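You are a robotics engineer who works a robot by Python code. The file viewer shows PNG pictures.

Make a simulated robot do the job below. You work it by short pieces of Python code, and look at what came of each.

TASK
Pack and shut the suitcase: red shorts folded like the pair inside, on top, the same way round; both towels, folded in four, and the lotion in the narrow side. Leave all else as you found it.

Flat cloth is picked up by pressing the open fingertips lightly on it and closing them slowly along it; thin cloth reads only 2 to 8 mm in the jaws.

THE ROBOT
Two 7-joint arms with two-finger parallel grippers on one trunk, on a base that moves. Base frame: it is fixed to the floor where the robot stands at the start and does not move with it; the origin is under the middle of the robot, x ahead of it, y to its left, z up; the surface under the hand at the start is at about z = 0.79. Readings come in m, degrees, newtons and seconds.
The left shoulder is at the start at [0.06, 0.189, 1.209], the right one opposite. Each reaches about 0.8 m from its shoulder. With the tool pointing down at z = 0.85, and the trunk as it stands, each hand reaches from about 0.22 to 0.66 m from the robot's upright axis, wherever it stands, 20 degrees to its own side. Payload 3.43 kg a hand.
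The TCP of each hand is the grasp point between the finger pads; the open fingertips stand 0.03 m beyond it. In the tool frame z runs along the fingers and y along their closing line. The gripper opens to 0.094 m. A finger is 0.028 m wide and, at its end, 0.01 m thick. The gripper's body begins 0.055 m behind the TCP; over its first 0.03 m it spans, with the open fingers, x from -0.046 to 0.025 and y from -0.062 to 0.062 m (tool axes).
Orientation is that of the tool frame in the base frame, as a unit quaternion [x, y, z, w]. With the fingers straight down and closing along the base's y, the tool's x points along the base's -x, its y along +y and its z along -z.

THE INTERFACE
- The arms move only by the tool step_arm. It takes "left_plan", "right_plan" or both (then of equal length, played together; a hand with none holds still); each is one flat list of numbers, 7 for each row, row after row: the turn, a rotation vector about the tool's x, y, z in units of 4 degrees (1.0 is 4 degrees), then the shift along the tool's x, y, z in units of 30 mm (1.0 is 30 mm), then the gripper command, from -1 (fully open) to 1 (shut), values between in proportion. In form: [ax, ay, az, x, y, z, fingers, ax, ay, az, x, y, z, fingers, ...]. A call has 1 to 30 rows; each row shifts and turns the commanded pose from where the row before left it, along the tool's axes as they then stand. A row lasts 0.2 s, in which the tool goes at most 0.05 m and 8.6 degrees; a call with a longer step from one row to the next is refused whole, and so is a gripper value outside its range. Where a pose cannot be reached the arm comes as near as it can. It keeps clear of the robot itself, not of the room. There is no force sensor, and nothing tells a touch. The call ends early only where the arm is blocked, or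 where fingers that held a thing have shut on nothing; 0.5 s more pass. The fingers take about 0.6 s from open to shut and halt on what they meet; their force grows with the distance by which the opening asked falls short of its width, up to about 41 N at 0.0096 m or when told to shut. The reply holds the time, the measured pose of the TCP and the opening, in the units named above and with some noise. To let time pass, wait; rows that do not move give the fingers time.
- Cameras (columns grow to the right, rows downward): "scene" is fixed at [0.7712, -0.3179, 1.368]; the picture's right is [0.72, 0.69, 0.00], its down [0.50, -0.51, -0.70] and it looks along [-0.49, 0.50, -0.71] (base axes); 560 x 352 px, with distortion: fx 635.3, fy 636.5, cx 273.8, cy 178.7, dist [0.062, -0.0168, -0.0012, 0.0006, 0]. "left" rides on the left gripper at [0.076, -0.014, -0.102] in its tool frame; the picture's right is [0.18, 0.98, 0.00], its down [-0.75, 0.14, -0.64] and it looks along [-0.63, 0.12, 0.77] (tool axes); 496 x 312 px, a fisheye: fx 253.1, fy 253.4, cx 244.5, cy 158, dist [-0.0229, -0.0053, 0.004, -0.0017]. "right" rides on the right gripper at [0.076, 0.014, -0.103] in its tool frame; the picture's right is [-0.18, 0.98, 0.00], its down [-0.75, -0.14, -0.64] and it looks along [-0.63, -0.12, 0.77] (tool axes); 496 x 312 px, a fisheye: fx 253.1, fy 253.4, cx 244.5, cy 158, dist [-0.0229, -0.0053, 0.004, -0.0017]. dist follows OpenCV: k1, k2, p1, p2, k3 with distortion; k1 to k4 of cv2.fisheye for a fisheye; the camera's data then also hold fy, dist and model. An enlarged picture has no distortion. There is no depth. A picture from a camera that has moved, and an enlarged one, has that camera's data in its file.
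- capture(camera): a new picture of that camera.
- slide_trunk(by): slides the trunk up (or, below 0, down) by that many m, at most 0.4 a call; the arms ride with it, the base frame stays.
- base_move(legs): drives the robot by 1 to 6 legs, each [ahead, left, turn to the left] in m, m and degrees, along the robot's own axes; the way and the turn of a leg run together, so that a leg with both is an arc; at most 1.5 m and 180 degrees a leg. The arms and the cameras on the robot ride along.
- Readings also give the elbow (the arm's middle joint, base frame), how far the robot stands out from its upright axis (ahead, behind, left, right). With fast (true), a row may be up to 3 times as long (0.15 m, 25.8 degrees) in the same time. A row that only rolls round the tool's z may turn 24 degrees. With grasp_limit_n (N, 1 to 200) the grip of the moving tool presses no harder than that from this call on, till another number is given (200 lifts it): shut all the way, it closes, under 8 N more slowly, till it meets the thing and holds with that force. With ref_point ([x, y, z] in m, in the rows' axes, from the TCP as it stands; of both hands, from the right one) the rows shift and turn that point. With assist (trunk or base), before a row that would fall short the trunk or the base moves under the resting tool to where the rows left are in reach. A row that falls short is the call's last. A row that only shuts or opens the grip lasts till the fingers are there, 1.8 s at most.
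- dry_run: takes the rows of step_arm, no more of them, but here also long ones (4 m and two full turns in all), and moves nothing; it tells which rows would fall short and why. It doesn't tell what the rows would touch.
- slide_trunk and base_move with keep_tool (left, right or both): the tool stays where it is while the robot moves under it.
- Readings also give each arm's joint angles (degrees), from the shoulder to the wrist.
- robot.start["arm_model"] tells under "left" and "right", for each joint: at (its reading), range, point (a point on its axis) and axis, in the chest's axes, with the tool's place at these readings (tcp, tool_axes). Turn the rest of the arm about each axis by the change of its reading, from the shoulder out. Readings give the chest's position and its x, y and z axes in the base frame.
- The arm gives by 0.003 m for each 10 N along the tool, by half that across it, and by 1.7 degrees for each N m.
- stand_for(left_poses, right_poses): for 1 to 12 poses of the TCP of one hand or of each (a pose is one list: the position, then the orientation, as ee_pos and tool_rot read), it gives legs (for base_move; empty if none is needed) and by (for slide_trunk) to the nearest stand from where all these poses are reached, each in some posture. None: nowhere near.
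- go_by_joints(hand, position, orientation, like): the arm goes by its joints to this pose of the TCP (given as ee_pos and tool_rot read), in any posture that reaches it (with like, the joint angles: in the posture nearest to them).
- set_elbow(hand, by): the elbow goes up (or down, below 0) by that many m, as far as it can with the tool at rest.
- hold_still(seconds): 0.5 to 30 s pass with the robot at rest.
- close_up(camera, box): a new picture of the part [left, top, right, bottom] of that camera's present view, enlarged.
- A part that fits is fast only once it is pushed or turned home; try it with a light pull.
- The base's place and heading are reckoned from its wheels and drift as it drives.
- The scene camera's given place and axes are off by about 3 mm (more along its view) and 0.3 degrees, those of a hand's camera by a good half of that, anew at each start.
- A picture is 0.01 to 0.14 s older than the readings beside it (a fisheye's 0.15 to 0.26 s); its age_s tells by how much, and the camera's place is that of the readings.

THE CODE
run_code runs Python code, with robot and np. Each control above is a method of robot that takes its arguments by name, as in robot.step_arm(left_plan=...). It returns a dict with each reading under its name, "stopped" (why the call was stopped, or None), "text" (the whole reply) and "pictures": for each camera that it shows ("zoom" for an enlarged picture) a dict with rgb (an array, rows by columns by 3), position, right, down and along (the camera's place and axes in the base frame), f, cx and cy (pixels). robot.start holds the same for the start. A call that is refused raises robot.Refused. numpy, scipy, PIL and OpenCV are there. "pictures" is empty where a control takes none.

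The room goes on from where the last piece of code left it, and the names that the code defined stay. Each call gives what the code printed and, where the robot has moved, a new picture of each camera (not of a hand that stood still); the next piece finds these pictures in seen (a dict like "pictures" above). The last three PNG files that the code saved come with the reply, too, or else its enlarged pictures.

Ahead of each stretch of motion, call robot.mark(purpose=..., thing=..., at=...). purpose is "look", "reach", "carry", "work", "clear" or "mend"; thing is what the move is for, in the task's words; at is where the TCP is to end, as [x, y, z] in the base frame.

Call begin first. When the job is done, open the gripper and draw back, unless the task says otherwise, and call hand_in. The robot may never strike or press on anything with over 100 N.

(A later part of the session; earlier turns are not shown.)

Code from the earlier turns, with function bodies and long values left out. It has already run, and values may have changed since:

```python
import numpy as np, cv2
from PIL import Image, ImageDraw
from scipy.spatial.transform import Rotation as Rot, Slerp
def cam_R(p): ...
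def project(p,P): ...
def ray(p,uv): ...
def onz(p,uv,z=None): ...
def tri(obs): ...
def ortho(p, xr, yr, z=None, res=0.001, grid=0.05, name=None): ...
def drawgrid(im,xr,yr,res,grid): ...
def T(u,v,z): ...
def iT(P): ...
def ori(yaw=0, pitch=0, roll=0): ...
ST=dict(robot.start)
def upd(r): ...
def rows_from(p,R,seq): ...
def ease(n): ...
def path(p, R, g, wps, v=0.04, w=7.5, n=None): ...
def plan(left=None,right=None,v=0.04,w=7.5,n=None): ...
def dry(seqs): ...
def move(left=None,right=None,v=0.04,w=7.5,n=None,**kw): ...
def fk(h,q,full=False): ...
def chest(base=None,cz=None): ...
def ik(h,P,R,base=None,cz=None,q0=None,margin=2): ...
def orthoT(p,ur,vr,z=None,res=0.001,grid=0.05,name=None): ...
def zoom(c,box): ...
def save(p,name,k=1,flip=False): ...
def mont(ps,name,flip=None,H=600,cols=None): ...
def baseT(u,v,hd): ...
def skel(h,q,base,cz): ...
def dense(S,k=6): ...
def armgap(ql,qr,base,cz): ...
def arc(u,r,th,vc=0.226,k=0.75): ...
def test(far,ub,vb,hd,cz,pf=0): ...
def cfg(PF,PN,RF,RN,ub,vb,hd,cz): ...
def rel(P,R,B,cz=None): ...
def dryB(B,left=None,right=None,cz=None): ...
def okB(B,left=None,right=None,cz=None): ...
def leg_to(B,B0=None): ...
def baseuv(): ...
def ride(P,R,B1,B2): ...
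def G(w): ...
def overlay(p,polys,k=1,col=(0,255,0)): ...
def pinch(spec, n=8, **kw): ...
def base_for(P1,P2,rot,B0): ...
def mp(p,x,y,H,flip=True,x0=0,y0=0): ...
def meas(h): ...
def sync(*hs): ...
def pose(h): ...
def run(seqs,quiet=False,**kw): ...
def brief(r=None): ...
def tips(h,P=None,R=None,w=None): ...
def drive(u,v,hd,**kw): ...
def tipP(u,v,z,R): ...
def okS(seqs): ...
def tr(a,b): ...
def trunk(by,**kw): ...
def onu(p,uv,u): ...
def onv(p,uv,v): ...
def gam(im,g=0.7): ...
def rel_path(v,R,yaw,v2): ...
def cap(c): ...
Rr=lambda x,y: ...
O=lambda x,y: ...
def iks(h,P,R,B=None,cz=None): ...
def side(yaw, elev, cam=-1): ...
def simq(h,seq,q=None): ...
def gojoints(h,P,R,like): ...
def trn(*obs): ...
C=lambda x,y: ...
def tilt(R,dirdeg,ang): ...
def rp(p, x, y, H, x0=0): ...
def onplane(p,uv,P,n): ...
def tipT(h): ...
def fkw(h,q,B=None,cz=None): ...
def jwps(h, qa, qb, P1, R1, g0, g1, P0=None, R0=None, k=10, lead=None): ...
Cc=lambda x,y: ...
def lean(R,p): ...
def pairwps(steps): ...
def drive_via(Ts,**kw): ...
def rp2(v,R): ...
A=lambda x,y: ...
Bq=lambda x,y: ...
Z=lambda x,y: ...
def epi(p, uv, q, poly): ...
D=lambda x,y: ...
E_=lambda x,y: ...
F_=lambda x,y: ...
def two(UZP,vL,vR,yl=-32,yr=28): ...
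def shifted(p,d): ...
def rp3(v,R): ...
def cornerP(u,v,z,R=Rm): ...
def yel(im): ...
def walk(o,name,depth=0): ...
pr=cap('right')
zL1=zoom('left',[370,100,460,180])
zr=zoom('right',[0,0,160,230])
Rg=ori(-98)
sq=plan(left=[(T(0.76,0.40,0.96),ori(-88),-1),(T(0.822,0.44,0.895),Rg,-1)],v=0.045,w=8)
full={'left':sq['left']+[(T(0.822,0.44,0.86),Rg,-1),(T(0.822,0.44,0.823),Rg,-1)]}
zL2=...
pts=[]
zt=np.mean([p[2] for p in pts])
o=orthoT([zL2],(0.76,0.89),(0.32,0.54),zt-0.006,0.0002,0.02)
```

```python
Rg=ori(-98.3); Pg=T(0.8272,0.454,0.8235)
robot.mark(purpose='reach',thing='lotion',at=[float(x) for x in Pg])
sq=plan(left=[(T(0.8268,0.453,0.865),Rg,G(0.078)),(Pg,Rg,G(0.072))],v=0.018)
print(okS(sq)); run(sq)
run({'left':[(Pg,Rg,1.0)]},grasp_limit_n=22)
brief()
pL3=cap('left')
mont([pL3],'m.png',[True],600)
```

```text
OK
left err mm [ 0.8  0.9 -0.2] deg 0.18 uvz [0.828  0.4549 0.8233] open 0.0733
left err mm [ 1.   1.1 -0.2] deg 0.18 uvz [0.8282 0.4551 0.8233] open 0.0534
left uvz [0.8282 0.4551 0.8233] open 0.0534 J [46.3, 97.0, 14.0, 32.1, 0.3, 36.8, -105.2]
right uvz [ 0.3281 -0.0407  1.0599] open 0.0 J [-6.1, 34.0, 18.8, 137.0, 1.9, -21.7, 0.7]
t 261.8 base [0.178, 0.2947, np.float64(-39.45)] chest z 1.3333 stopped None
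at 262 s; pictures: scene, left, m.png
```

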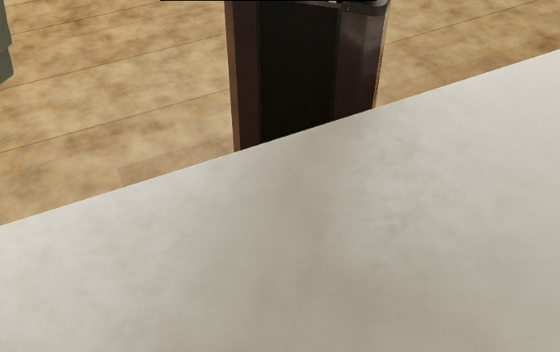

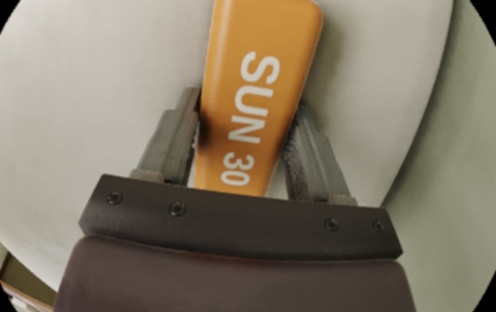

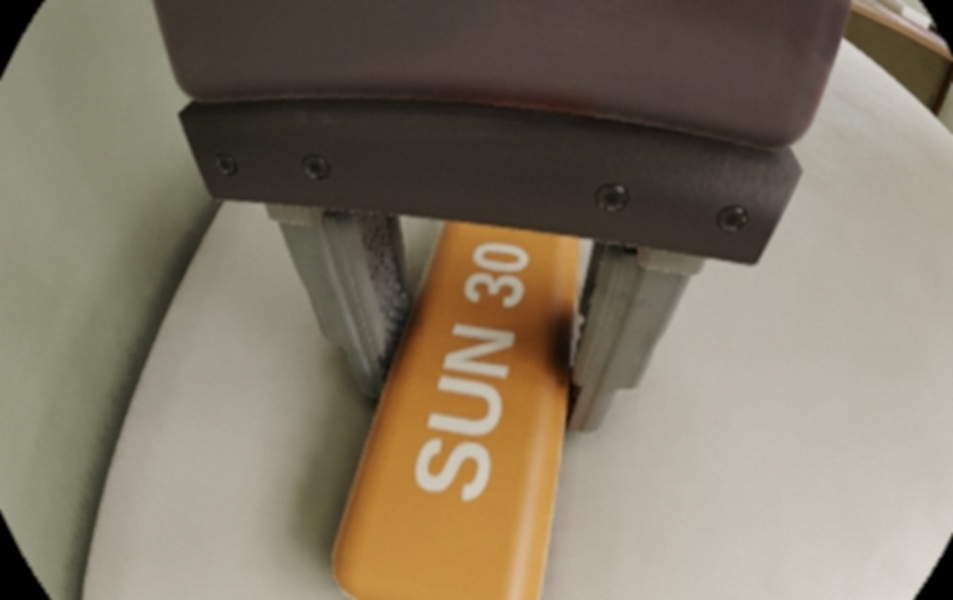

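```python
HU,HZ,RT,VT=0.705,0.912,0.385,-0.50
def lidR(p,beta,cam):
    # p: pitch in the u-z plane; beta>0: fingers point to the left; cam=+1: camera on the left side
    p=np.radians(p); b=np.radians(beta)
    d=T(np.sin(p),0,-np.cos(p)); c=T(np.cos(p),0,np.sin(p)); V=T(0,1,0)
    z=np.cos(b)*d+np.sin(b)*V
    x=cam*(np.cos(b)*V-np.sin(b)*d); y=np.cross(z,x)
    return Rot.from_matrix(np.c_[x,y,z])
def tabP(th,r=RT,v=VT): return T(HU-r*np.cos(np.radians(th)),v,HZ+r*np.sin(np.radians(th)))
def lidpath(p0,p1,b0,b1,cam,v=VT,ths=np.linspace(103,0,9)):
    out=[]
    for th in ths:
        s=1-th/103; R=lidR(p0+(p1-p0)*s,b0+(b1-b0)*s,cam); out.append((tabP(th,v=v)-R.apply([0,0,0.012]),R))
    return out
import time
t0=time.time(); res=[]
for b in [(0.10,-0.54,-10),(0.05,-0.54,0),(0.12,-0.43,-35),(0.10,-0.2,0),(0.05,-0.25,0),(0.0,-0.3,0),(0.05,-0.25,20),(0.15,-0.15,0),(0.05,-0.15,20)]:
  for (p0,p1) in [(30,55),(50,60)]:
    for (b0,b1) in [(0,0),(20,45),(0,-30)]:
      for cam in (1,-1):
        B=baseT(*b); w=lidpath(p0,p1,b0,b1,cam)
        pre=[(w[0][0]+T(-0.25,-0.05,-0.05),w[0][1])]
        try: r=okB(B,right=pre+w,cz=1.38)
        except Exception as e: r=str(e)[:60]
        res.append((b,p0,p1,b0,b1,cam,r))
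    if time.time()-t0>200: break
for r in res: print(r)
print(time.time()-t0)
```

```text
, 10 joint 5 at its end (1 is at the sh 0.053')
((0.05, -0.54, 0), 30, 55, 0, 0, -1, 'r:1, 2, 3, 4, 8, 9, 10 joint 7 at its end (1 is at the sh 0.003')
((0.05, -0.54, 0), 30, 55, 20, 45, 1, 'r:2, 8, 9, 10 joint 6 at its end (1 is at the sh 0.009')
((0.05, -0.54, 0), 30, 55, 20, 45, -1, 'r:2, 8, 9, 10 joint 5 at its end (1 is at the sh 0.016')
((0.05, -0.54, 0), 30, 55, 0, -30, 1, 'r:2, 8, 9, 10 joint 5 at its end (1 is at the sh 0.053')
((0.05, -0.54, 0), 30, 55, 0, -30, -1, 'r:1, 2, 3, 4, 5, 8, 9, 10 joint 7 at its end (1 is at the sh 0.003')
((0.05, -0.54, 0), 50, 60, 0, 0, 1, "r:7, 8, 9, 10 the arm would meet the robot's bod 0.028")
((0.05, -0.54, 0), 50, 60, 0, 0, -1, 'r:2, 3, 7, 8, 9, 10 joint 7 at its end (1 is at the sh 0.067')
((0.05, -0.54, 0), 50, 60, 20, 45, 1, 'r:2, 8, 9, 10 joint 7 at its end (1 is at the sh 0.046')
((0.05, -0.54, 0), 50, 60, 20, 45, -1, "r:8, 9, 10 the arm would meet the robot's bod 0.072")
((0.05, -0.54, 0), 50, 60, 0, -30, 1, "r:7, 8, 9, 10 the arm would meet the robot's bod 0.022")
((0.05, -0.54, 0), 50, 60, 0, -30, -1, 'r:2, 3, 7, 8, 9, 10 joint 7 at its end (1 is at the sh 0.067')
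((0.12, -0.43, -35), 30, 55, 0, 0, 1, 'r:2, 3, 6, 7, 8, 9, 10 joint 6 at its end (1 is at the sh 0.049')
((0.12, -0.43, -35), 30, 55, 0, 0, -1, 'r:1, 2, 3, 4, 5, 7, 8, 9, 10 joint 7 at its end (1 is at the sh 0.022')
((0.12, -0.43, -35), 30, 55, 20, 45, 1, 'r:2, 8, 9, 10 joint 6 at its end (1 is at the sh 0.044')
((0.12, -0.43, -35), 30, 55, 20, 45, -1, 'r:2 the arm is stretched 0.041')
((0.12, -0.43, -35), 30, 55, 0, -30, 1, 'r:2, 3, 6, 7, 8, 9, 10 joint 6 at its end (1 is at the sh 0.049')
((0.12, -0.43, -35), 30, 55, 0, -30, -1, 'r:1, 2, 3, 4, 5, 7, 8, 9, 10 joint 7 at its end (1 is at the sh 0.022')
((0.12, -0.43, -35), 50, 60, 0, 0, 1, "r:7, 8, 9, 10 the arm would meet the robot's bod 0.066")
((0.12, -0.43, -35), 50, 60, 0, 0, -1, 'r:2, 3, 7, 8, 9, 10 joint 7 at its end (1 is at the sh 0.078')
((0.12, -0.43, -35), 50, 60, 20, 45, 1, 'r:7, 8, 9, 10 joint 3, 6 at its end (1 is at the 0.013')
((0.12, -0.43, -35), 50, 60, 20, 45, -1, 'OK')
((0.12, -0.43, -35), 50, 60, 0, -30, 1, "r:7, 8, 9, 10 the arm would meet the robot's bod 0.084")
((0.12, -0.43, -35), 50, 60, 0, -30, -1, 'r:2, 3, 7, 8, 9, 10 joint 7 at its end (1 is at the sh 0.078')
((0.1, -0.2, 0), 30, 55, 0, 0, 1, 'r:9 joint 3, 6 at its end (1 is at the 0.065')
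((0.1, -0.2, 0), 30, 55, 0, 0, -1, 'r:5, 6, 7, 8, 9, 10 joint 2, 7 at its end (1 is at the 0.034')
((0.1, -0.2, 0), 30, 55, 20, 45, 1, 'r:10 joint 6 at its end (1 is at the sh 0.009')
((0.1, -0.2, 0), 30, 55, 20, 45, -1, 'OK')
((0.1, -0.2, 0), 30, 55, 0, -30, 1, "r:7, 8, 9, 10 the arm would meet the robot's bod 0.02")
((0.1, -0.2, 0), 30, 55, 0, -30, -1, "r:7, 8, 9, 10 the arm would meet the robot's bod 0.02")
((0.1, -0.2, 0), 50, 60, 0, 0, 1, "r:8, 9 the arm would meet the robot's bod 0.045")
((0.1, -0.2, 0), 50, 60, 0, 0, -1, 'OK')
((0.1, -0.2, 0), 50, 60, 20, 45, 1, 'r:5, 6, 7, 8, 9, 10 joint 6 at its end (1 is at the sh 0.02')
((0.1, -0.2, 0), 50, 60, 20, 45, -1, 'OK')
((0.1, -0.2, 0), 50, 60, 0, -30, 1, "r:7, 8, 9, 10 the arm would meet the robot's bod 0.055")
((0.1, -0.2, 0), 50, 60, 0, -30, -1, "r:7, 8, 9, 10 the arm would meet the robot's bod 0.054")
((0.05, -0.25, 0), 30, 55, 0, 0, 1, "r:8, 9, 10 the arm would meet the robot's bod 0.067")
((0.05, -0.25, 0), 30, 55, 0, 0, -1, 'r:6, 7, 8, 9, 10 joint 2, 7 at its end (1 is at the 0.088')
((0.05, -0.25, 0), 30, 55, 20, 45, 1, 'r:2, 8, 9, 10 joint 6 at its end (1 is at the sh 0.023')
((0.05, -0.25, 0), 30, 55, 20, 45, -1, 'OK')
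((0.05, -0.25, 0), 30, 55, 0, -30, 1, 'r:6, 7, 8, 9, 10 joint 2, 7 at its end (1 is at the 0.089')
((0.05, -0.25, 0), 30, 55, 0, -30, -1, "r:8, 9, 10 the arm would meet the robot's bod 0.075")
((0.05, -0.25, 0), 50, 60, 0, 0, 1, 'r:7, 8, 9, 10 joint 2, 6 at its end (1 is at the 0.032')
((0.05, -0.25, 0), 50, 60, 0, 0, -1, "r:7, 8, 9, 10 the arm would meet the robot's bod 0.016")
((0.05, -0.25, 0), 50, 60, 20, 45, 1, 'r:6, 7, 8, 9, 10 joint 6 at its end (1 is at the sh 0.042')
((0.05, -0.25, 0), 50, 60, 20, 45, -1, 'OK')
((0.05, -0.25, 0), 50, 60, 0, -30, 1, 'r:4, 7, 8, 9, 10 joint 2 at its end (1 is at the sh 0.007')
((0.05, -0.25, 0), 50, 60, 0, -30, -1, "r:7, 8, 9, 10 the arm would meet the robot's bod 0.024")
((0.0, -0.3, 0), 30, 55, 0, 0, 1, 'r:2, 6, 7, 8, 9, 10 joint 6 at its end (1 is at the sh 0.036')
((0.0, -0.3, 0), 30, 55, 0, 0, -1, 'r:2, 6, 7, 8, 9, 10 joint 6 at its end (1 is at the sh 0.035')
((0.0, -0.3, 0), 30, 55, 20, 45, 1, 'r:2, 3, 8, 9, 10 joint 6 at its end (1 is at the sh 0.057')
((0.0, -0.3, 0), 30, 55, 20, 45, -1, 'r:2 the arm is stretched 0.045')
((0.0, -0.3, 0), 30, 55, 0, -30, 1, 'r:2, 6, 7, 8, 9, 10 joint 6 at its end (1 is at the sh 0.036')
((0.0, -0.3, 0), 30, 55, 0, -30, -1, 'r:2, 9, 10 joint 6 at its end (1 is at the sh 0.035')
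((0.0, -0.3, 0), 50, 60, 0, 0, 1, "r:2, 3, 8, 9, 10 the arm can't take that pose from  0.073")
((0.0, -0.3, 0), 50, 60, 0, 0, -1, "r:2, 3, 5, 8, 9, 10 the arm can't take that pose from  0.073")
((0.0, -0.3, 0), 50, 60, 20, 45, 1, 'r:7, 8, 9, 10 joint 3, 6 at its end (1 is at the 0.045')
((0.0, -0.3, 0), 50, 60, 20, 45, -1, 'OK')
((0.0, -0.3, 0), 50, 60, 0, -30, 1, "r:2, 3, 5, 6, 7, 8, 9, 10 the arm can't take that pose from  0.073")
((0.0, -0.3, 0), 50, 60, 0, -30, -1, "r:2, 3, 8, 9, 10 the arm can't take that pose from  0.073")
((0.05, -0.25, 20), 30, 55, 0, 0, 1, "r:8, 9 the arm would meet the robot's bod 0.03")
((0.05, -0.25, 20), 30, 55, 0, 0, -1, 'r:5, 6, 7, 8, 9, 10 joint 2, 7 at its end (1 is at the 0.042')
((0.05, -0.25, 20), 30, 55, 20, 45, 1, 'OK')
((0.05, -0.25, 20), 30, 55, 20, 45, -1, 'OK')
((0.05, -0.25, 20), 30, 55, 0, -30, 1, "r:7, 8, 9, 10 the arm would meet the robot's bod 0.027")
((0.05, -0.25, 20), 30, 55, 0, -30, -1, 'r:5, 6, 7, 8, 9, 10 joint 2 at its end (1 is at the sh 0.049')
((0.05, -0.25, 20), 50, 60, 0, 0, 1, "r:8, 9, 10 the arm would meet the robot's bod 0.088")
((0.05, -0.25, 20), 50, 60, 0, 0, -1, "r:8, 10 the arm would meet the robot's bod 0.088")
((0.05, -0.25, 20), 50, 60, 20, 45, 1, 'r:5, 6, 7, 8, 9, 10 joint 6 at its end (1 is at the sh 0.016')
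((0.05, -0.25, 20), 50, 60, 20, 45, -1, 'OK')
((0.05, -0.25, 20), 50, 60, 0, -30, 1, "r:7, 8, 9, 10 the arm would meet the robot's bod 0.062")
((0.05, -0.25, 20), 50, 60, 0, -30, -1, "r:7, 8, 9, 10 the arm would meet the robot's bod 0.062")
((0.15, -0.15, 0), 30, 55, 0, 0, 1, 'OK')
((0.15, -0.15, 0), 30, 55, 0, 0, -1, 'OK')
((0.15, -0.15, 0), 30, 55, 20, 45, 1, 'r:10 joint 3, 6 at its end (1 is at the 0.065')
((0.15, -0.15, 0), 30, 55, 20, 45, -1, 'OK')
((0.15, -0.15, 0), 30, 55, 0, -30, 1, "r:7, 8, 9, 10 the arm would meet the robot's bod 0.014")
((0.15, -0.15, 0), 30, 55, 0, -30, -1, "r:7, 8, 9, 10 the arm would meet the robot's bod 0.014")
((0.15, -0.15, 0), 50, 60, 0, 0, 1, 'OK')
((0.15, -0.15, 0), 50, 60, 0, 0, -1, 'OK')
((0.15, -0.15, 0), 50, 60, 20, 45, 1, 'OK')
((0.15, -0.15, 0), 50, 60, 20, 45, -1, 'OK')
((0.15, -0.15, 0), 50, 60, 0, -30, 1, "r:7, 8, 9, 10 the arm would meet the robot's bod 0.038")
((0.15, -0.15, 0), 50, 60, 0, -30, -1, "r:7, 8, 9, 10 the arm would meet the robot's bod 0.038")
((0.05, -0.15, 20), 30, 55, 0, 0, 1, 'OK')
((0.05, -0.15, 20), 30, 55, 0, 0, -1, 'OK')
((0.05, -0.15, 20), 30, 55, 20, 45, 1, 'r:2, 3, 5, 6, 7, 8, 9, 10 joint 6 at its end (1 is at the sh 0.063')
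((0.05, -0.15, 20), 30, 55, 20, 45, -1, 'OK')
((0.05, -0.15, 20), 30, 55, 0, -30, 1, 'r:8, 9, 10 joint 3, 6 at its end (1 is at the 0.042')
((0.05, -0.15, 20), 30, 55, 0, -30, -1, 'OK')
((0.05, -0.15, 20), 50, 60, 0, 0, 1, 'r:8, 9, 10 joint 3, 6 at its end (1 is at the 0.011')
((0.05, -0.15, 20), 50, 60, 0, 0, -1, 'OK')
((0.05, -0.15, 20), 50, 60, 20, 45, 1, 'r:5, 6, 7, 8, 9, 10 joint 3, 6 at its end (1 is at the 0.087')
((0.05, -0.15, 20), 50, 60, 20, 45, -1, 'OK')
((0.05, -0.15, 20), 50, 60, 0, -30, 1, 'r:7, 8, 9, 10 joint 2, 6 at its end (1 is at the 0.04')
((0.05, -0.15, 20), 50, 60, 0, -30, -1, 'OK')
36.18177604675293
at 262 s; pictures: scene
```

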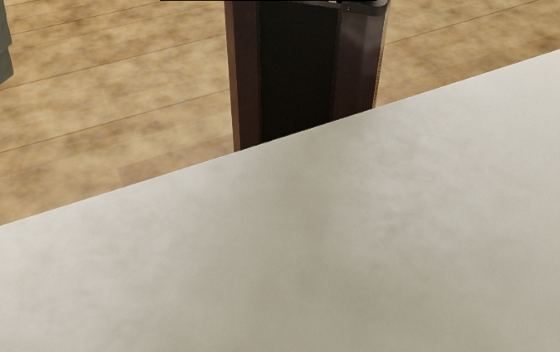

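```python
t0=time.time()
for b in [(0.12,-0.43,-35),(0.14,-0.45,-28),(0.16,-0.44,-35),(0.15,-0.47,-22),(0.17,-0.42,-30)]:
    B=baseT(*b)
    w=[(T(0.53,-0.60,1.03),ori(-90)),(T(0.58,-0.68,0.95),ori(-90)),(T(0.58,-0.68,0.85),ori(-90))]
    # start from the lifted pose so that the dry run begins as the real move would
    pre=[rel(*ride(T(0.82,0.454,0.90),Rg,ST['robot x, y, heading'],B),ST['robot x, y, heading'])]
    print(b,'lotion',okB(B,left=pre+w), [q[3] for q in iks('left',*w[-1],B)])
    for (p0,p1,b0,b1) in [(30,60,25,45),(40,60,25,45),(40,75,30,50),(50,60,20,45),(40,90,30,60),(45,90,25,50),(25,90,45,60)]:
        w=lidpath(p0,p1,b0,b1,-1); pre=[(w[0][0]+T(-0.25,-0.05,-0.05),w[0][1])]
        print('   ',(p0,p1,b0,b1),okB(B,right=pre+w,cz=1.339),'//',okB(B,right=pre+w,cz=1.41))
print(time.time()-t0)
```

```text
(0.12, -0.43, -35) lotion OK [49.0]
    (30, 60, 25, 45) r:2 the arm is stretched 0.049 // r:2 the arm is stretched 0.04
    (40, 60, 25, 45) r:2, 9, 10 the arm is stretched 0.018 // r:2 the arm is stretched 0.01
    (40, 75, 30, 50) r:2 the arm is stretched 0.022 // r:2 the arm is stretched 0.015
    (50, 60, 20, 45) r:8, 9, 10 the arm would meet the robot's bod 0.014 // OK
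    (40, 90, 30, 60) r:2 the arm is stretched 0.022 // r:2 the arm is stretched 0.015
    (45, 90, 25, 50) r:2 the arm is stretched 0.004 // OK
    (25, 90, 45, 60) r:2, 3 the arm is stretched 0.079 // r:2, 3 the arm is stretched 0.075
(0.14, -0.45, -28) lotion OK [50.0]
    (30, 60, 25, 45) r:2, 8, 9, 10 the arm is stretched 0.007 // r:8, 9, 10 the arm would meet the robot's bod 0.079
    (40, 60, 25, 45) r:8, 9, 10 the arm would meet the robot's bod 0.081 // r:7, 8, 9, 10 the arm would meet the robot's bod 0.004
    (40, 75, 30, 50) r:8, 9, 10 the arm would meet the robot's bod 0.086 // r:8, 9, 10 the arm would meet the robot's bod 0.086
    (50, 60, 20, 45) r:7, 8, 9, 10 the arm would meet the robot's bod 0.009 // r:7, 8, 9, 10 the arm would meet the robot's bod 0.026
    (40, 90, 30, 60) r:8, 9, 10 the arm would meet the robot's bod 0.05 // OK
    (45, 90, 25, 50) r:7, 8, 9, 10 the arm would meet the robot's bod 0.03 // r:7, 8, 9, 10 the arm would meet the robot's bod 0.03
    (25, 90, 45, 60) r:2 the arm is stretched 0.033 // r:2 the arm is stretched 0.028
(0.16, -0.44, -35) lotion OK [58.0]
    (30, 60, 25, 45) r:2, 8, 9, 10 the arm is stretched 0.01 // r:8, 9, 10 the arm would meet the robot's bod 0.079
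    (40, 60, 25, 45) r:8, 9, 10 the arm would meet the robot's bod 0.081 // r:7, 8, 9, 10 the arm would meet the robot's bod 0.004
    (40, 75, 30, 50) r:8, 9, 10 the arm would meet the robot's bod 0.08 // r:8, 9 the arm would meet the robot's bod 0.08
    (50, 60, 20, 45) r:7, 8, 9, 10 the arm would meet the robot's bod 0.012 // r:7, 8, 9, 10 the arm would meet the robot's bod 0.028
    (40, 90, 30, 60) OK // OK
    (45, 90, 25, 50) r:7, 8, 9, 10 the arm would meet the robot's bod 0.029 // r:7, 8, 9, 10 the arm would meet the robot's bod 0.029
    (25, 90, 45, 60) r:2 the arm is stretched 0.038 // r:2 the arm is stretched 0.032
(0.15, -0.47, -22) lotion OK [50.0]
    (30, 60, 25, 45) r:7, 8, 9, 10 the arm would meet the robot's bod 0.01 // r:7, 8, 9, 10 the arm would meet the robot's bod 0.037
    (40, 60, 25, 45) r:7, 8, 9, 10 the arm would meet the robot's bod 0.019 // r:7, 8, 9, 10 the arm would meet the robot's bod 0.049
    (40, 75, 30, 50) r:7, 8, 9, 10 the arm would meet the robot's bod 0.034 // r:7, 8, 9, 10 the arm would meet the robot's bod 0.048
    (50, 60, 20, 45) r:7, 8, 9, 10 the arm would meet the robot's bod 0.032 // r:7, 8, 9, 10 the arm would meet the robot's bod 0.073
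    (40, 90, 30, 60) r:7, 8, 9, 10 the arm would meet the robot's bod 0.031 // r:7, 8, 9, 10 the arm would meet the robot's bod 0.033
    (45, 90, 25, 50) r:7, 8, 9, 10 the arm would meet the robot's bod 0.064 // r:7, 8, 9, 10 the arm would meet the robot's bod 0.079
    (25, 90, 45, 60) r:8, 9, 10 the arm would meet the robot's bod 0.076 // r:10 the arm would meet the robot's bod 0.004
(0.17, -0.42, -30) lotion OK [50.0]
    (30, 60, 25, 45) r:8, 9, 10 the arm would meet the robot's bod 0.08 // r:7, 8, 9, 10 the arm would meet the robot's bod 0.007
    (40, 60, 25, 45) r:8, 9, 10 the arm would meet the robot's bod 0.09 // r:7, 8, 9, 10 the arm would meet the robot's bod 0.018
    (40, 75, 30, 50) r:7, 8, 9, 10 the arm would meet the robot's bod 0.012 // r:7, 8, 9, 10 the arm would meet the robot's bod 0.012
    (50, 60, 20, 45) r:7, 8, 9, 10 the arm would meet the robot's bod 0.018 // r:7, 8, 9, 10 the arm would meet the robot's bod 0.042
    (40, 90, 30, 60) r:8, 9, 10 the arm would meet the robot's bod 0.069 // OK
    (45, 90, 25, 50) r:7, 8, 9, 10 the arm would meet the robot's bod 0.044 // r:7, 8, 9, 10 the arm would meet the robot's bod 0.045
    (25, 90, 45, 60) r:2 the arm is stretched 0.011 // r:2, 10 the arm is stretched 0.004
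41.179566383361816
at 262 s; pictures: scene
```

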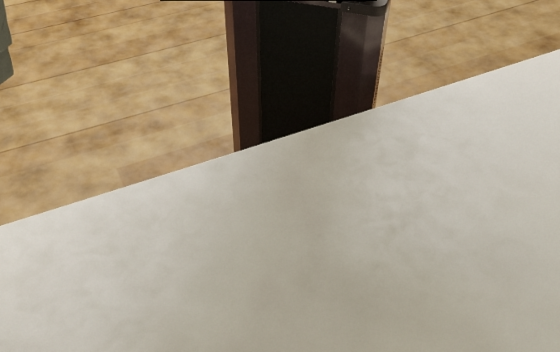

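```python
B1=baseT(0.15,-0.43,-38)
Pc,Rc_=ride(T(0.53,-0.62,1.02),ori(-90),B1,ST['robot x, y, heading'])
print(iT(Pc))
robot.mark(purpose='carry',thing='lotion',at=[float(x) for x in T(0.58,-0.68,0.85)])
sq=plan(left=[(Pg+T(-0.004,0,0.05),Rg,1),(T(0.74,0.36,0.96),ori(-95),1),(Pc,Rc_,1)],v=0.04)
sq['left']=[(Pg,Rg,1.0),(Pg+T(0,0,0.004),Rg,1.0)]+[(p+T(0,0,0.004*max(0,1-i/3)),R,g) for i,(p,R,g) in enumerate(sq['left'])]
print(okS(sq)); run(sq); brief()
pL4=cap('left'); mont([pL3,pL4],'m.png',[True,True],560)
```

```text
[0.55302485 0.09515298 1.02      ]
OK
left err mm [-0.6  0.3 -0.1] deg 0.17 uvz [0.5524 0.0954 1.0199] open 0.0534
left uvz [0.5524 0.0954 1.0199] open 0.0534 J [-16.3, 33.8, 41.1, 87.6, -0.2, 17.4, -35.5]
right uvz [ 0.3276 -0.042   1.0596] open 0.0 J [-6.2, 33.9, 18.8, 137.0, 2.0, -21.7, 0.6]
t 265.6 base [0.178, 0.2947, np.float64(-39.45)] chest z 1.333 stopped None
at 266 s; pictures: scene, left, m.png
```

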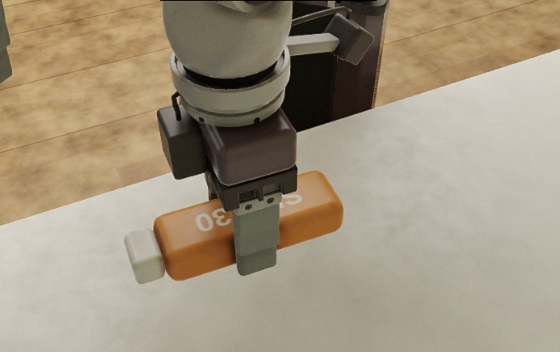

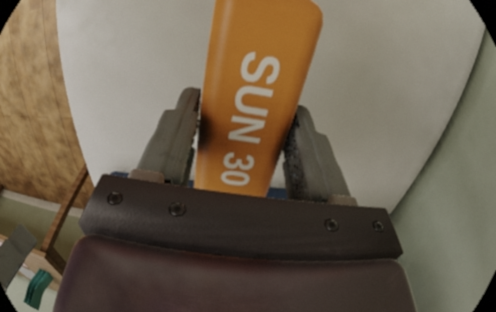

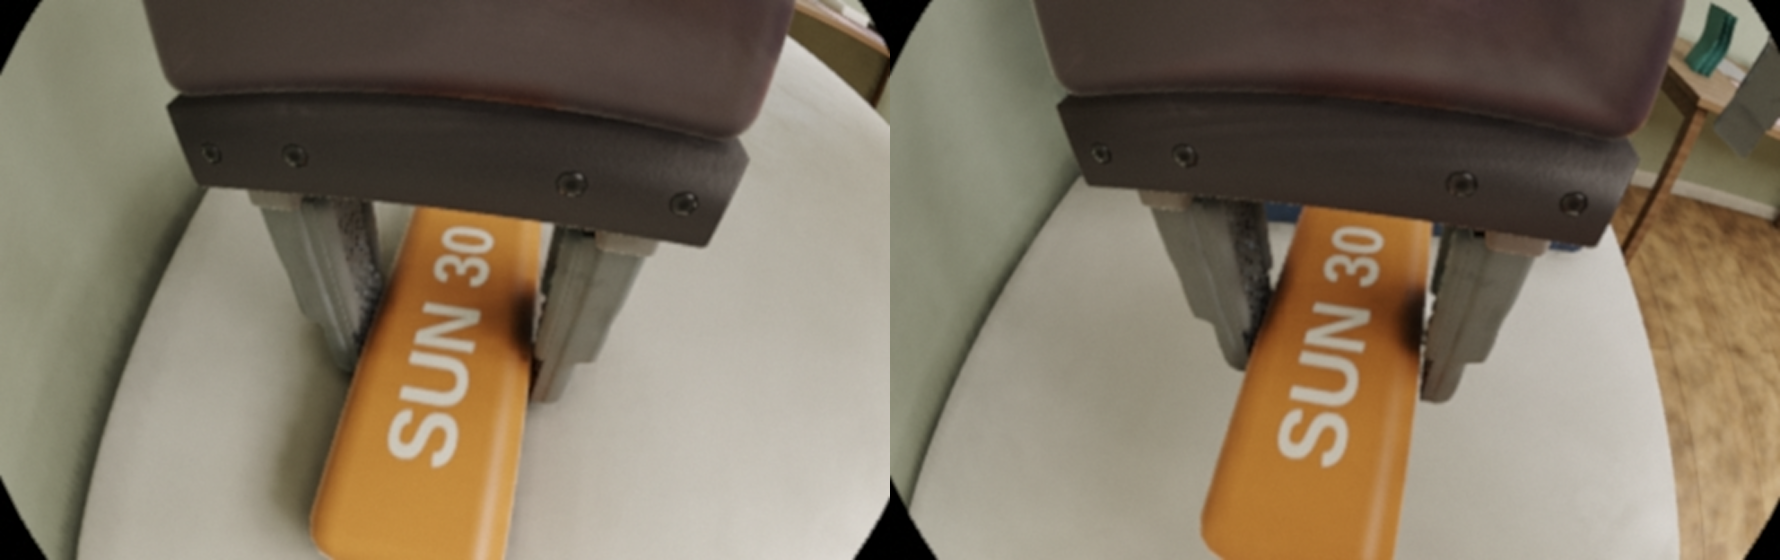

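```python
drive(0.15,-0.43,-38); brief()
pl=cap('left'); pr=cap('right')
def case(du=0,dv=0):
    return [[T(0.34+du,-0.185+dv,0.912),T(0.703+du,-0.185+dv,0.912),T(0.703+du,-0.795+dv,0.912),T(0.34+du,-0.795+dv,0.912)],[T(0.34+du,-0.555+dv,0.88),T(0.703+du,-0.555+dv,0.88)]]
def dens(Q,n=20):
    Q=np.array(Q); return np.concatenate([np.linspace(Q[i],Q[(i+1)%len(Q)],n) for i in range(len(Q))])
mont([overlay(pl,[dens(case()[1])],k=2),overlay(pr,[dens(case()[1])],k=2)],'m.png',[True,True],590)
a=orthoT([pl],(0.28,0.76),(-0.86,-0.46),0.912,0.0007); b=orthoT([pl],(0.28,0.76),(-0.86,-0.46),0.82,0.0007); c=orthoT([pr],(0.28,0.76),(-0.86,-0.46),0.912,0.0007)
mont([a,b,c],'o.png',None,720)
```

```text
leg [ 0.432 -0.583  1.453] now [0.1525, -0.4327, np.float64(-37.55)] dt 4.5 stopped None
left uvz [ 0.531  -0.6163  1.0197] open 0.0534 J [-16.2, 33.8, 41.1, 87.5, 0.0, 17.4, -35.7]
right uvz [ 0.311  -0.762   1.0594] open 0.0 J [-6.2, 34.0, 18.8, 137.0, 2.0, -21.7, 0.7]
t 270.1 base [0.1525, -0.4327, np.float64(-37.55)] chest z 1.3331 stopped None
at 270 s; pictures: scene, right, left, m.png, o.png
```

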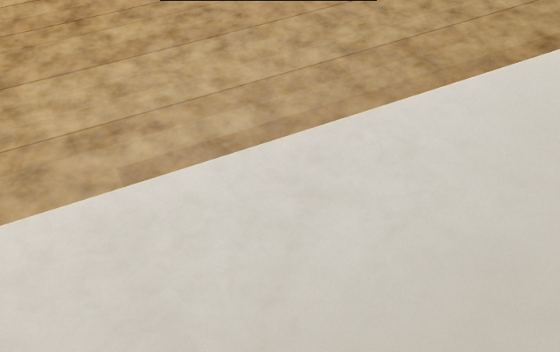

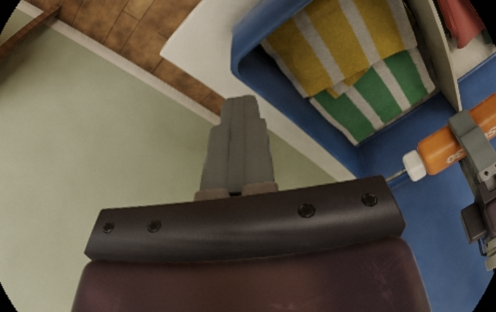

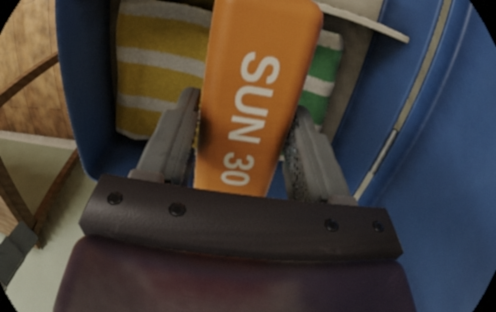

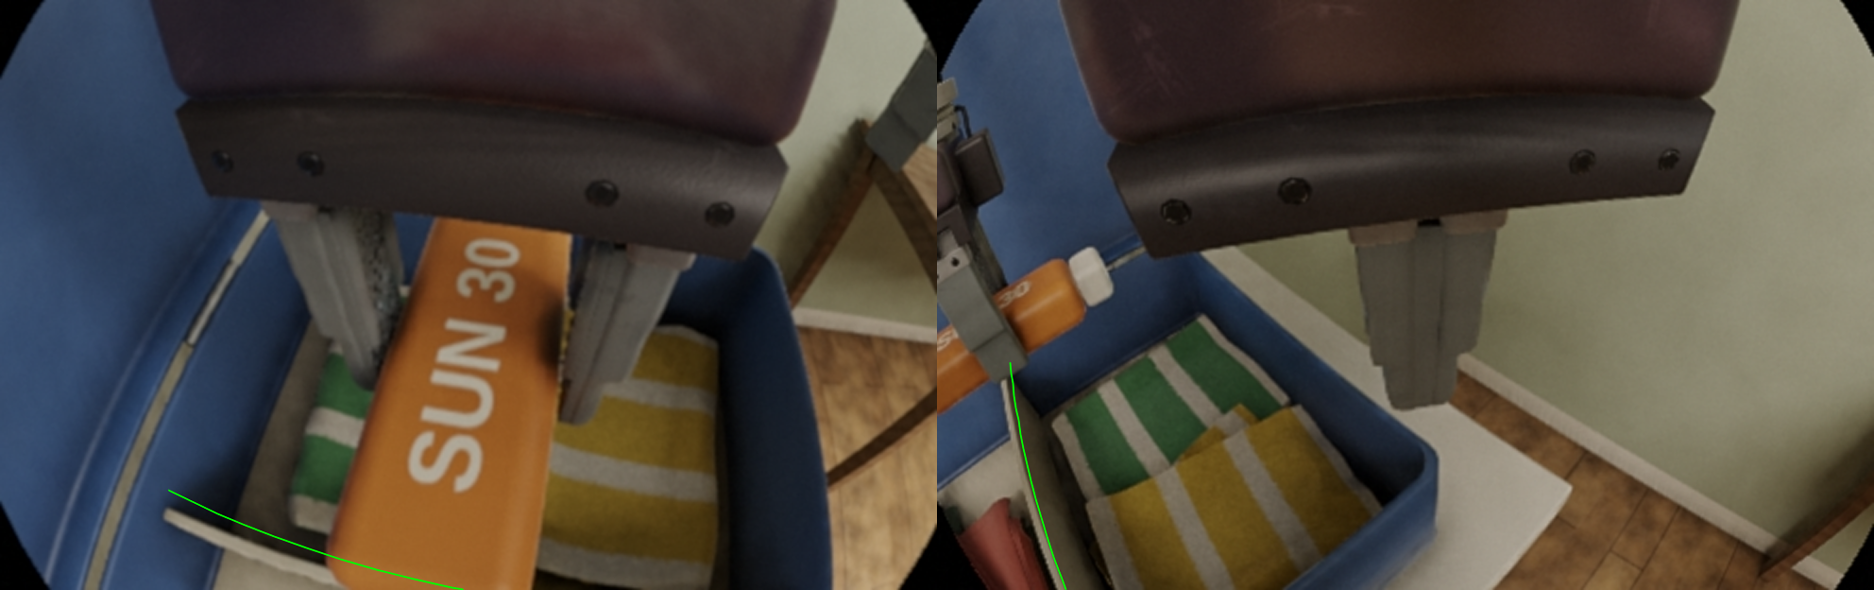

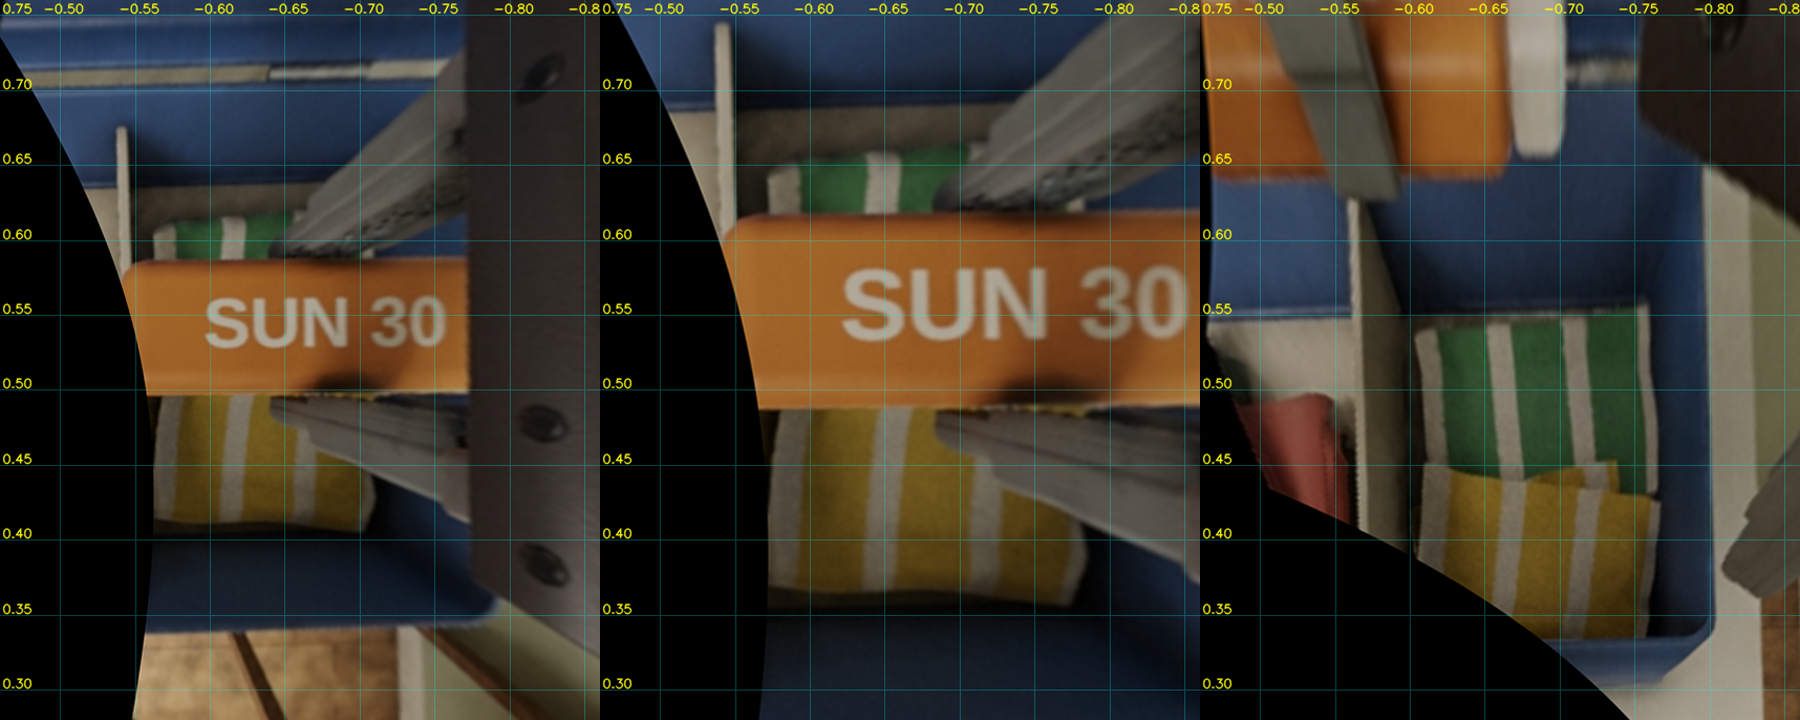

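```python
Rp=ori(-90.7); Pp=T(0.58,-0.667,0.852)
robot.mark(purpose='carry',thing='lotion',at=[float(x) for x in Pp])
sq=plan(left=[(T(0.572,-0.662,0.97),Rp,1),(T(0.58,-0.667,0.93),Rp,1),(Pp+T(0,0,0.012),Rp,1)],v=0.03)
sq['left']+=[(Pp+T(0,0,0.005),Rp,1.0),(Pp,Rp,1.0)]
r=okS(sq); print(r)
if r=='OK':
    run(sq); brief()
    pl=cap('left'); zr=zoom('right',[290,0,480,160])
    mont([pl,zr],'m.png',[True,True],620)
```

```text
OK
left err mm [0.2 0.2 1. ] deg 0.28 uvz [ 0.5802 -0.6668  0.853 ] open 0.0512
left uvz [ 0.5802 -0.6668  0.853 ] open 0.0512 J [-15.1, 76.5, 29.2, 51.1, -0.6, 23.1, -37.4]
right uvz [ 0.3108 -0.761   1.0599] open 0.0 J [-6.2, 33.9, 18.9, 137.1, 2.0, -21.8, 0.7]
t 272.4 base [0.1524, -0.4326, np.float64(-37.55)] chest z 1.3333 stopped None
at 272 s; pictures: scene, left, m.png
```

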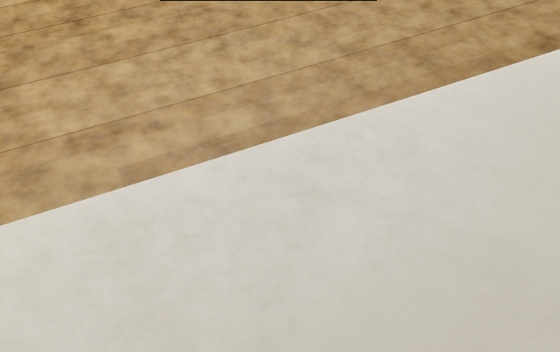

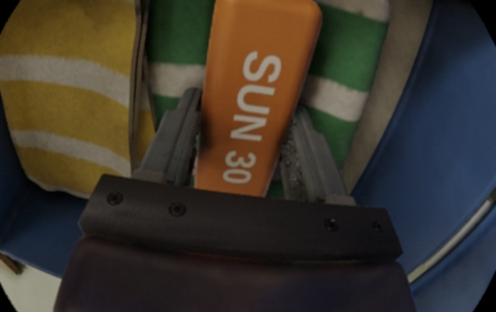

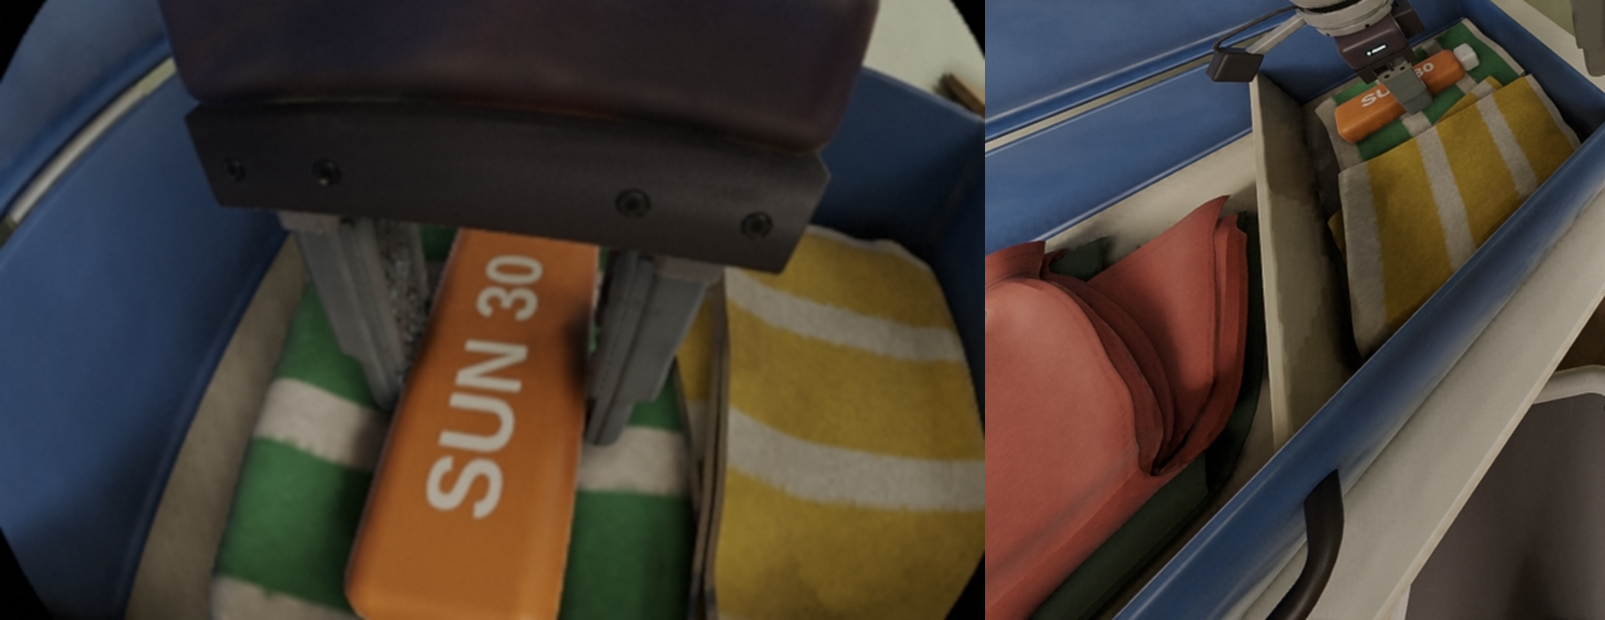

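```python
Bnow=ST['robot x, y, heading']
for b in [(0.14,-0.2,5),(0.15,-0.15,0),(0.14,-0.22,15),(0.16,-0.2,-10)]:
    B=baseT(*b)
    p0_,R0_=ride(*pose('right'),Bnow,B)
    rd=(T(0.53,-0.54,1.33),lidR(65,10,-1))
    pre=[(P,R) for P,R,g in path(p0_,R0_,1,[rd+(1,)],v=0.09,w=22)]
    print(b,len(pre),okB(B,right=pre))
    for (p0,p1,b0,b1) in [(25,60,0,0),(25,60,25,45),(20,75,30,50),(10,90,35,55),(-5,90,45,60),(35,90,10,40)]:
        w=lidpath(p0,p1,b0,b1,-1)
        print('   ',(p0,p1,b0,b1),okB(B,right=pre+w),'//',okB(B,right=pre+w,cz=1.41))
```

```text
(0.14, -0.2, 5) 6 OK
    (25, 60, 0, 0) r:7, 8, 15 joint 3, 5 at its end (1 is at the 0.023 // r:7, 15 joint 5 at its end (1 is at the sh 0.013
    (25, 60, 25, 45) OK // OK
    (20, 75, 30, 50) OK // OK
    (10, 90, 35, 55) r:7 the arm is stretched 0.009 // OK
    (-5, 90, 45, 60) r:7, 8 the arm is stretched 0.038 // r:7 the arm is stretched 0.032
    (35, 90, 10, 40) OK // OK
(0.15, -0.15, 0) 6 OK
    (25, 60, 0, 0) r:7 joint 5 at its end (1 is at the sh 0.021 // r:8 joint 3, 5 at its end (1 is at the 0.085
    (25, 60, 25, 45) OK // OK
    (20, 75, 30, 50) OK // OK
    (10, 90, 35, 55) r:7 the arm is stretched 0.026 // r:7, 15 the arm is stretched 0.018
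    (-5, 90, 45, 60) r:7, 8 the arm is stretched 0.055 // r:7, 8, 15 the arm is stretched 0.047
    (35, 90, 10, 40) OK // OK
(0.14, -0.22, 15) 6 r:4 joint 2, 4 at its end (1 is at the 0.026
    (25, 60, 0, 0) r:4, 7, 8, 11, 13, 14, 15 joint 2, 4 at its end (1 is at the 0.026 // r:7, 13, 14, 15 joint 5 at its end (1 is at the sh 0.006
    (25, 60, 25, 45) r:4 joint 2, 4 at its end (1 is at the 0.026 // OK
    (20, 75, 30, 50) r:4 joint 2, 4 at its end (1 is at the 0.026 // OK
    (10, 90, 35, 55) r:4 joint 2, 4 at its end (1 is at the 0.026 // OK
    (-5, 90, 45, 60) r:4, 7 joint 2, 4 at its end (1 is at the 0.026 // r:7 the arm is stretched 0.015
    (35, 90, 10, 40) r:4 joint 2, 4 at its end (1 is at the 0.026 // OK
(0.16, -0.2, -10) 7 OK
    (25, 60, 0, 0) r:8, 9, 14, 15, 16 joint 5 at its end (1 is at the sh 0.039 // r:8, 9 joint 5 at its end (1 is at the sh 0.024
    (25, 60, 25, 45) OK // OK
    (20, 75, 30, 50) OK // OK
    (10, 90, 35, 55) r:8 the arm is stretched 0.024 // r:8 the arm is stretched 0.016
    (-5, 90, 45, 60) r:8, 9 the arm is stretched 0.051 // r:8, 9 the arm is stretched 0.045
    (35, 90, 10, 40) OK // OK
at 272 s; pictures: scene
```

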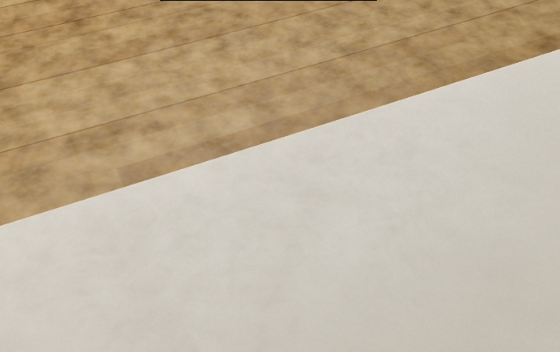

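```python
B2=baseT(0.15,-0.21,5)
Pk,Rk=ride(T(0.46,0.02,1.07),ori(-50,18),B2,ST['robot x, y, heading']); print(iT(Pk))
robot.mark(purpose='clear',thing='lotion',at=[float(x) for x in Pk])
g=G(0.072)
run({'left':[(Pp,Rp,g)]},grasp_limit_n=200)
sq=plan(left=[(Pp+T(0,0,0.06),Rp,g),(T(0.56,-0.62,1.0),ori(-91,8),-1),(Pk,Rk,-1)],v=0.04)
r=okS(sq); print(r)
if r=='OK':
    run(sq); brief()
    pl=cap('left'); zr=zoom('right',[250,0,460,160]); zl=zoom('left',[130,0,400,200])
    mont([zl,zr],'m.png',[True,True],680)
```

```text
[ 0.53632554 -0.47279084  1.07      ]
left err mm [0.3 0.8 0.4] deg 0.15 uvz [ 0.5803 -0.6662  0.8524] open 0.0722
OK
left err mm [-0.2  0.4  0.4] deg 0.39 uvz [ 0.5361 -0.4724  1.0704] open 0.094
left uvz [ 0.5361 -0.4724  1.0704] open 0.094 J [16.0, -14.6, 84.6, 91.3, 55.3, 21.0, -123.4]
right uvz [ 0.3117 -0.7609  1.0599] open 0.0 J [-6.2, 33.4, 20.5, 135.7, 1.9, -21.5, 0.7]
t 275.7 base [0.1524, -0.4326, np.float64(-37.55)] chest z 1.335 stopped None
at 276 s; pictures: scene, left, m.png
```

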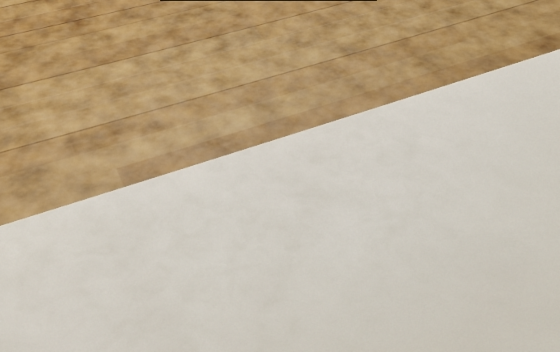

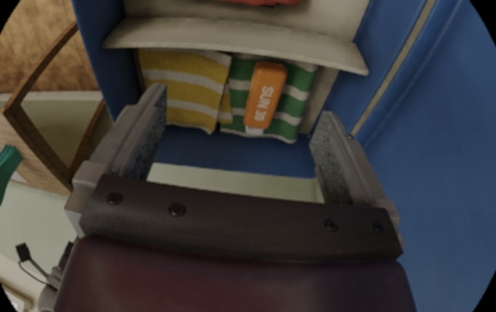

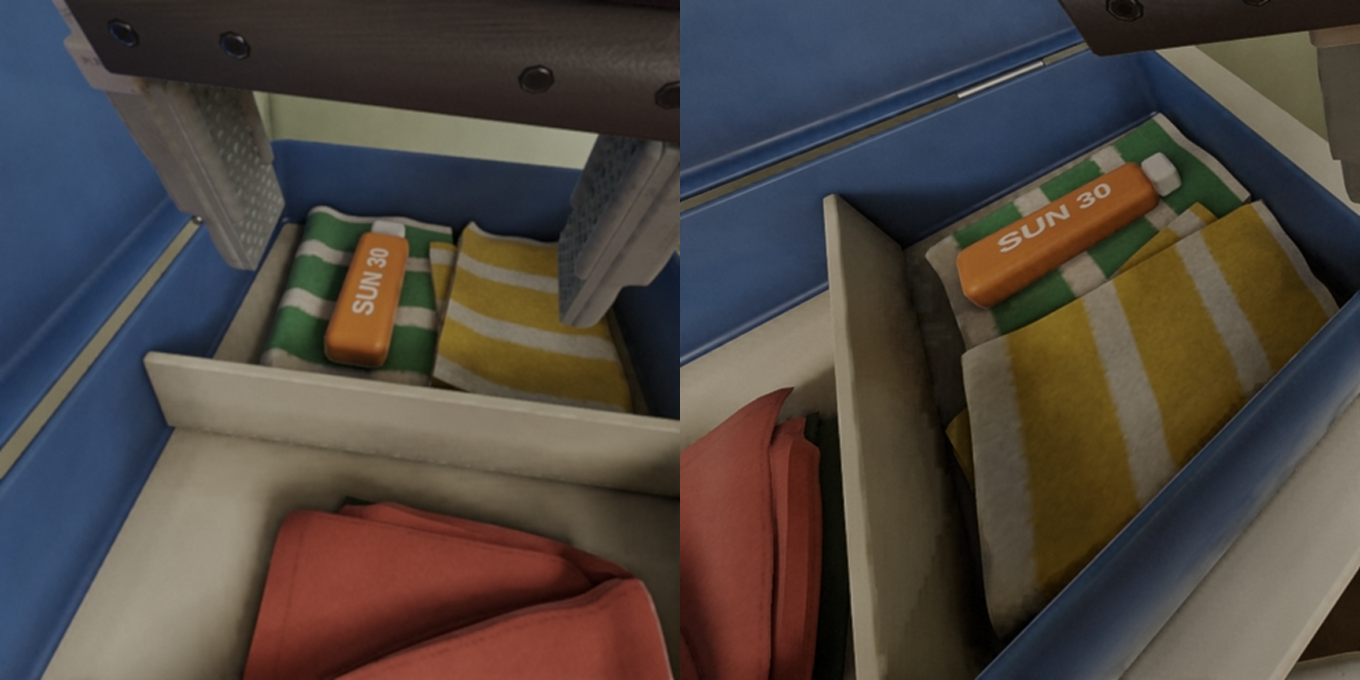

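```python
print(iT(np.array(ST['left_elbow'])),iT(np.array(ST['right_elbow'])))
zin_l,zin_r=zl,zr
robot.mark(purpose='reach',thing="suitcase lid",at=[float(x) for x in T(0.79,-0.50,1.30)])
drive(0.15,-0.21,5); brief()
pl=cap('left'); pr=cap('right')
zr=zoom('right',[60,0,420,200])
mont([pl,zr],'m.png',[True,True],560)
```

```text
[ 0.42515345 -0.36338871  1.511     ] [ 0.28473064 -0.74237193  1.5339    ]
leg [-0.066  0.218 42.553] now [0.1472, -0.212, np.float64(4.25)] dt 2.5 stopped None
left uvz [0.4627 0.0169 1.0701] open 0.094 J [16.1, -14.5, 84.5, 91.3, 55.2, 21.0, -123.4]
right uvz [ 0.488  -0.3485  1.0595] open 0.0 J [-6.2, 33.4, 20.5, 135.7, 2.0, -21.5, 0.6]
t 278.2 base [0.1472, -0.212, np.float64(4.25)] chest z 1.3352 stopped None
at 278 s; pictures: scene, right, left, m.png
```

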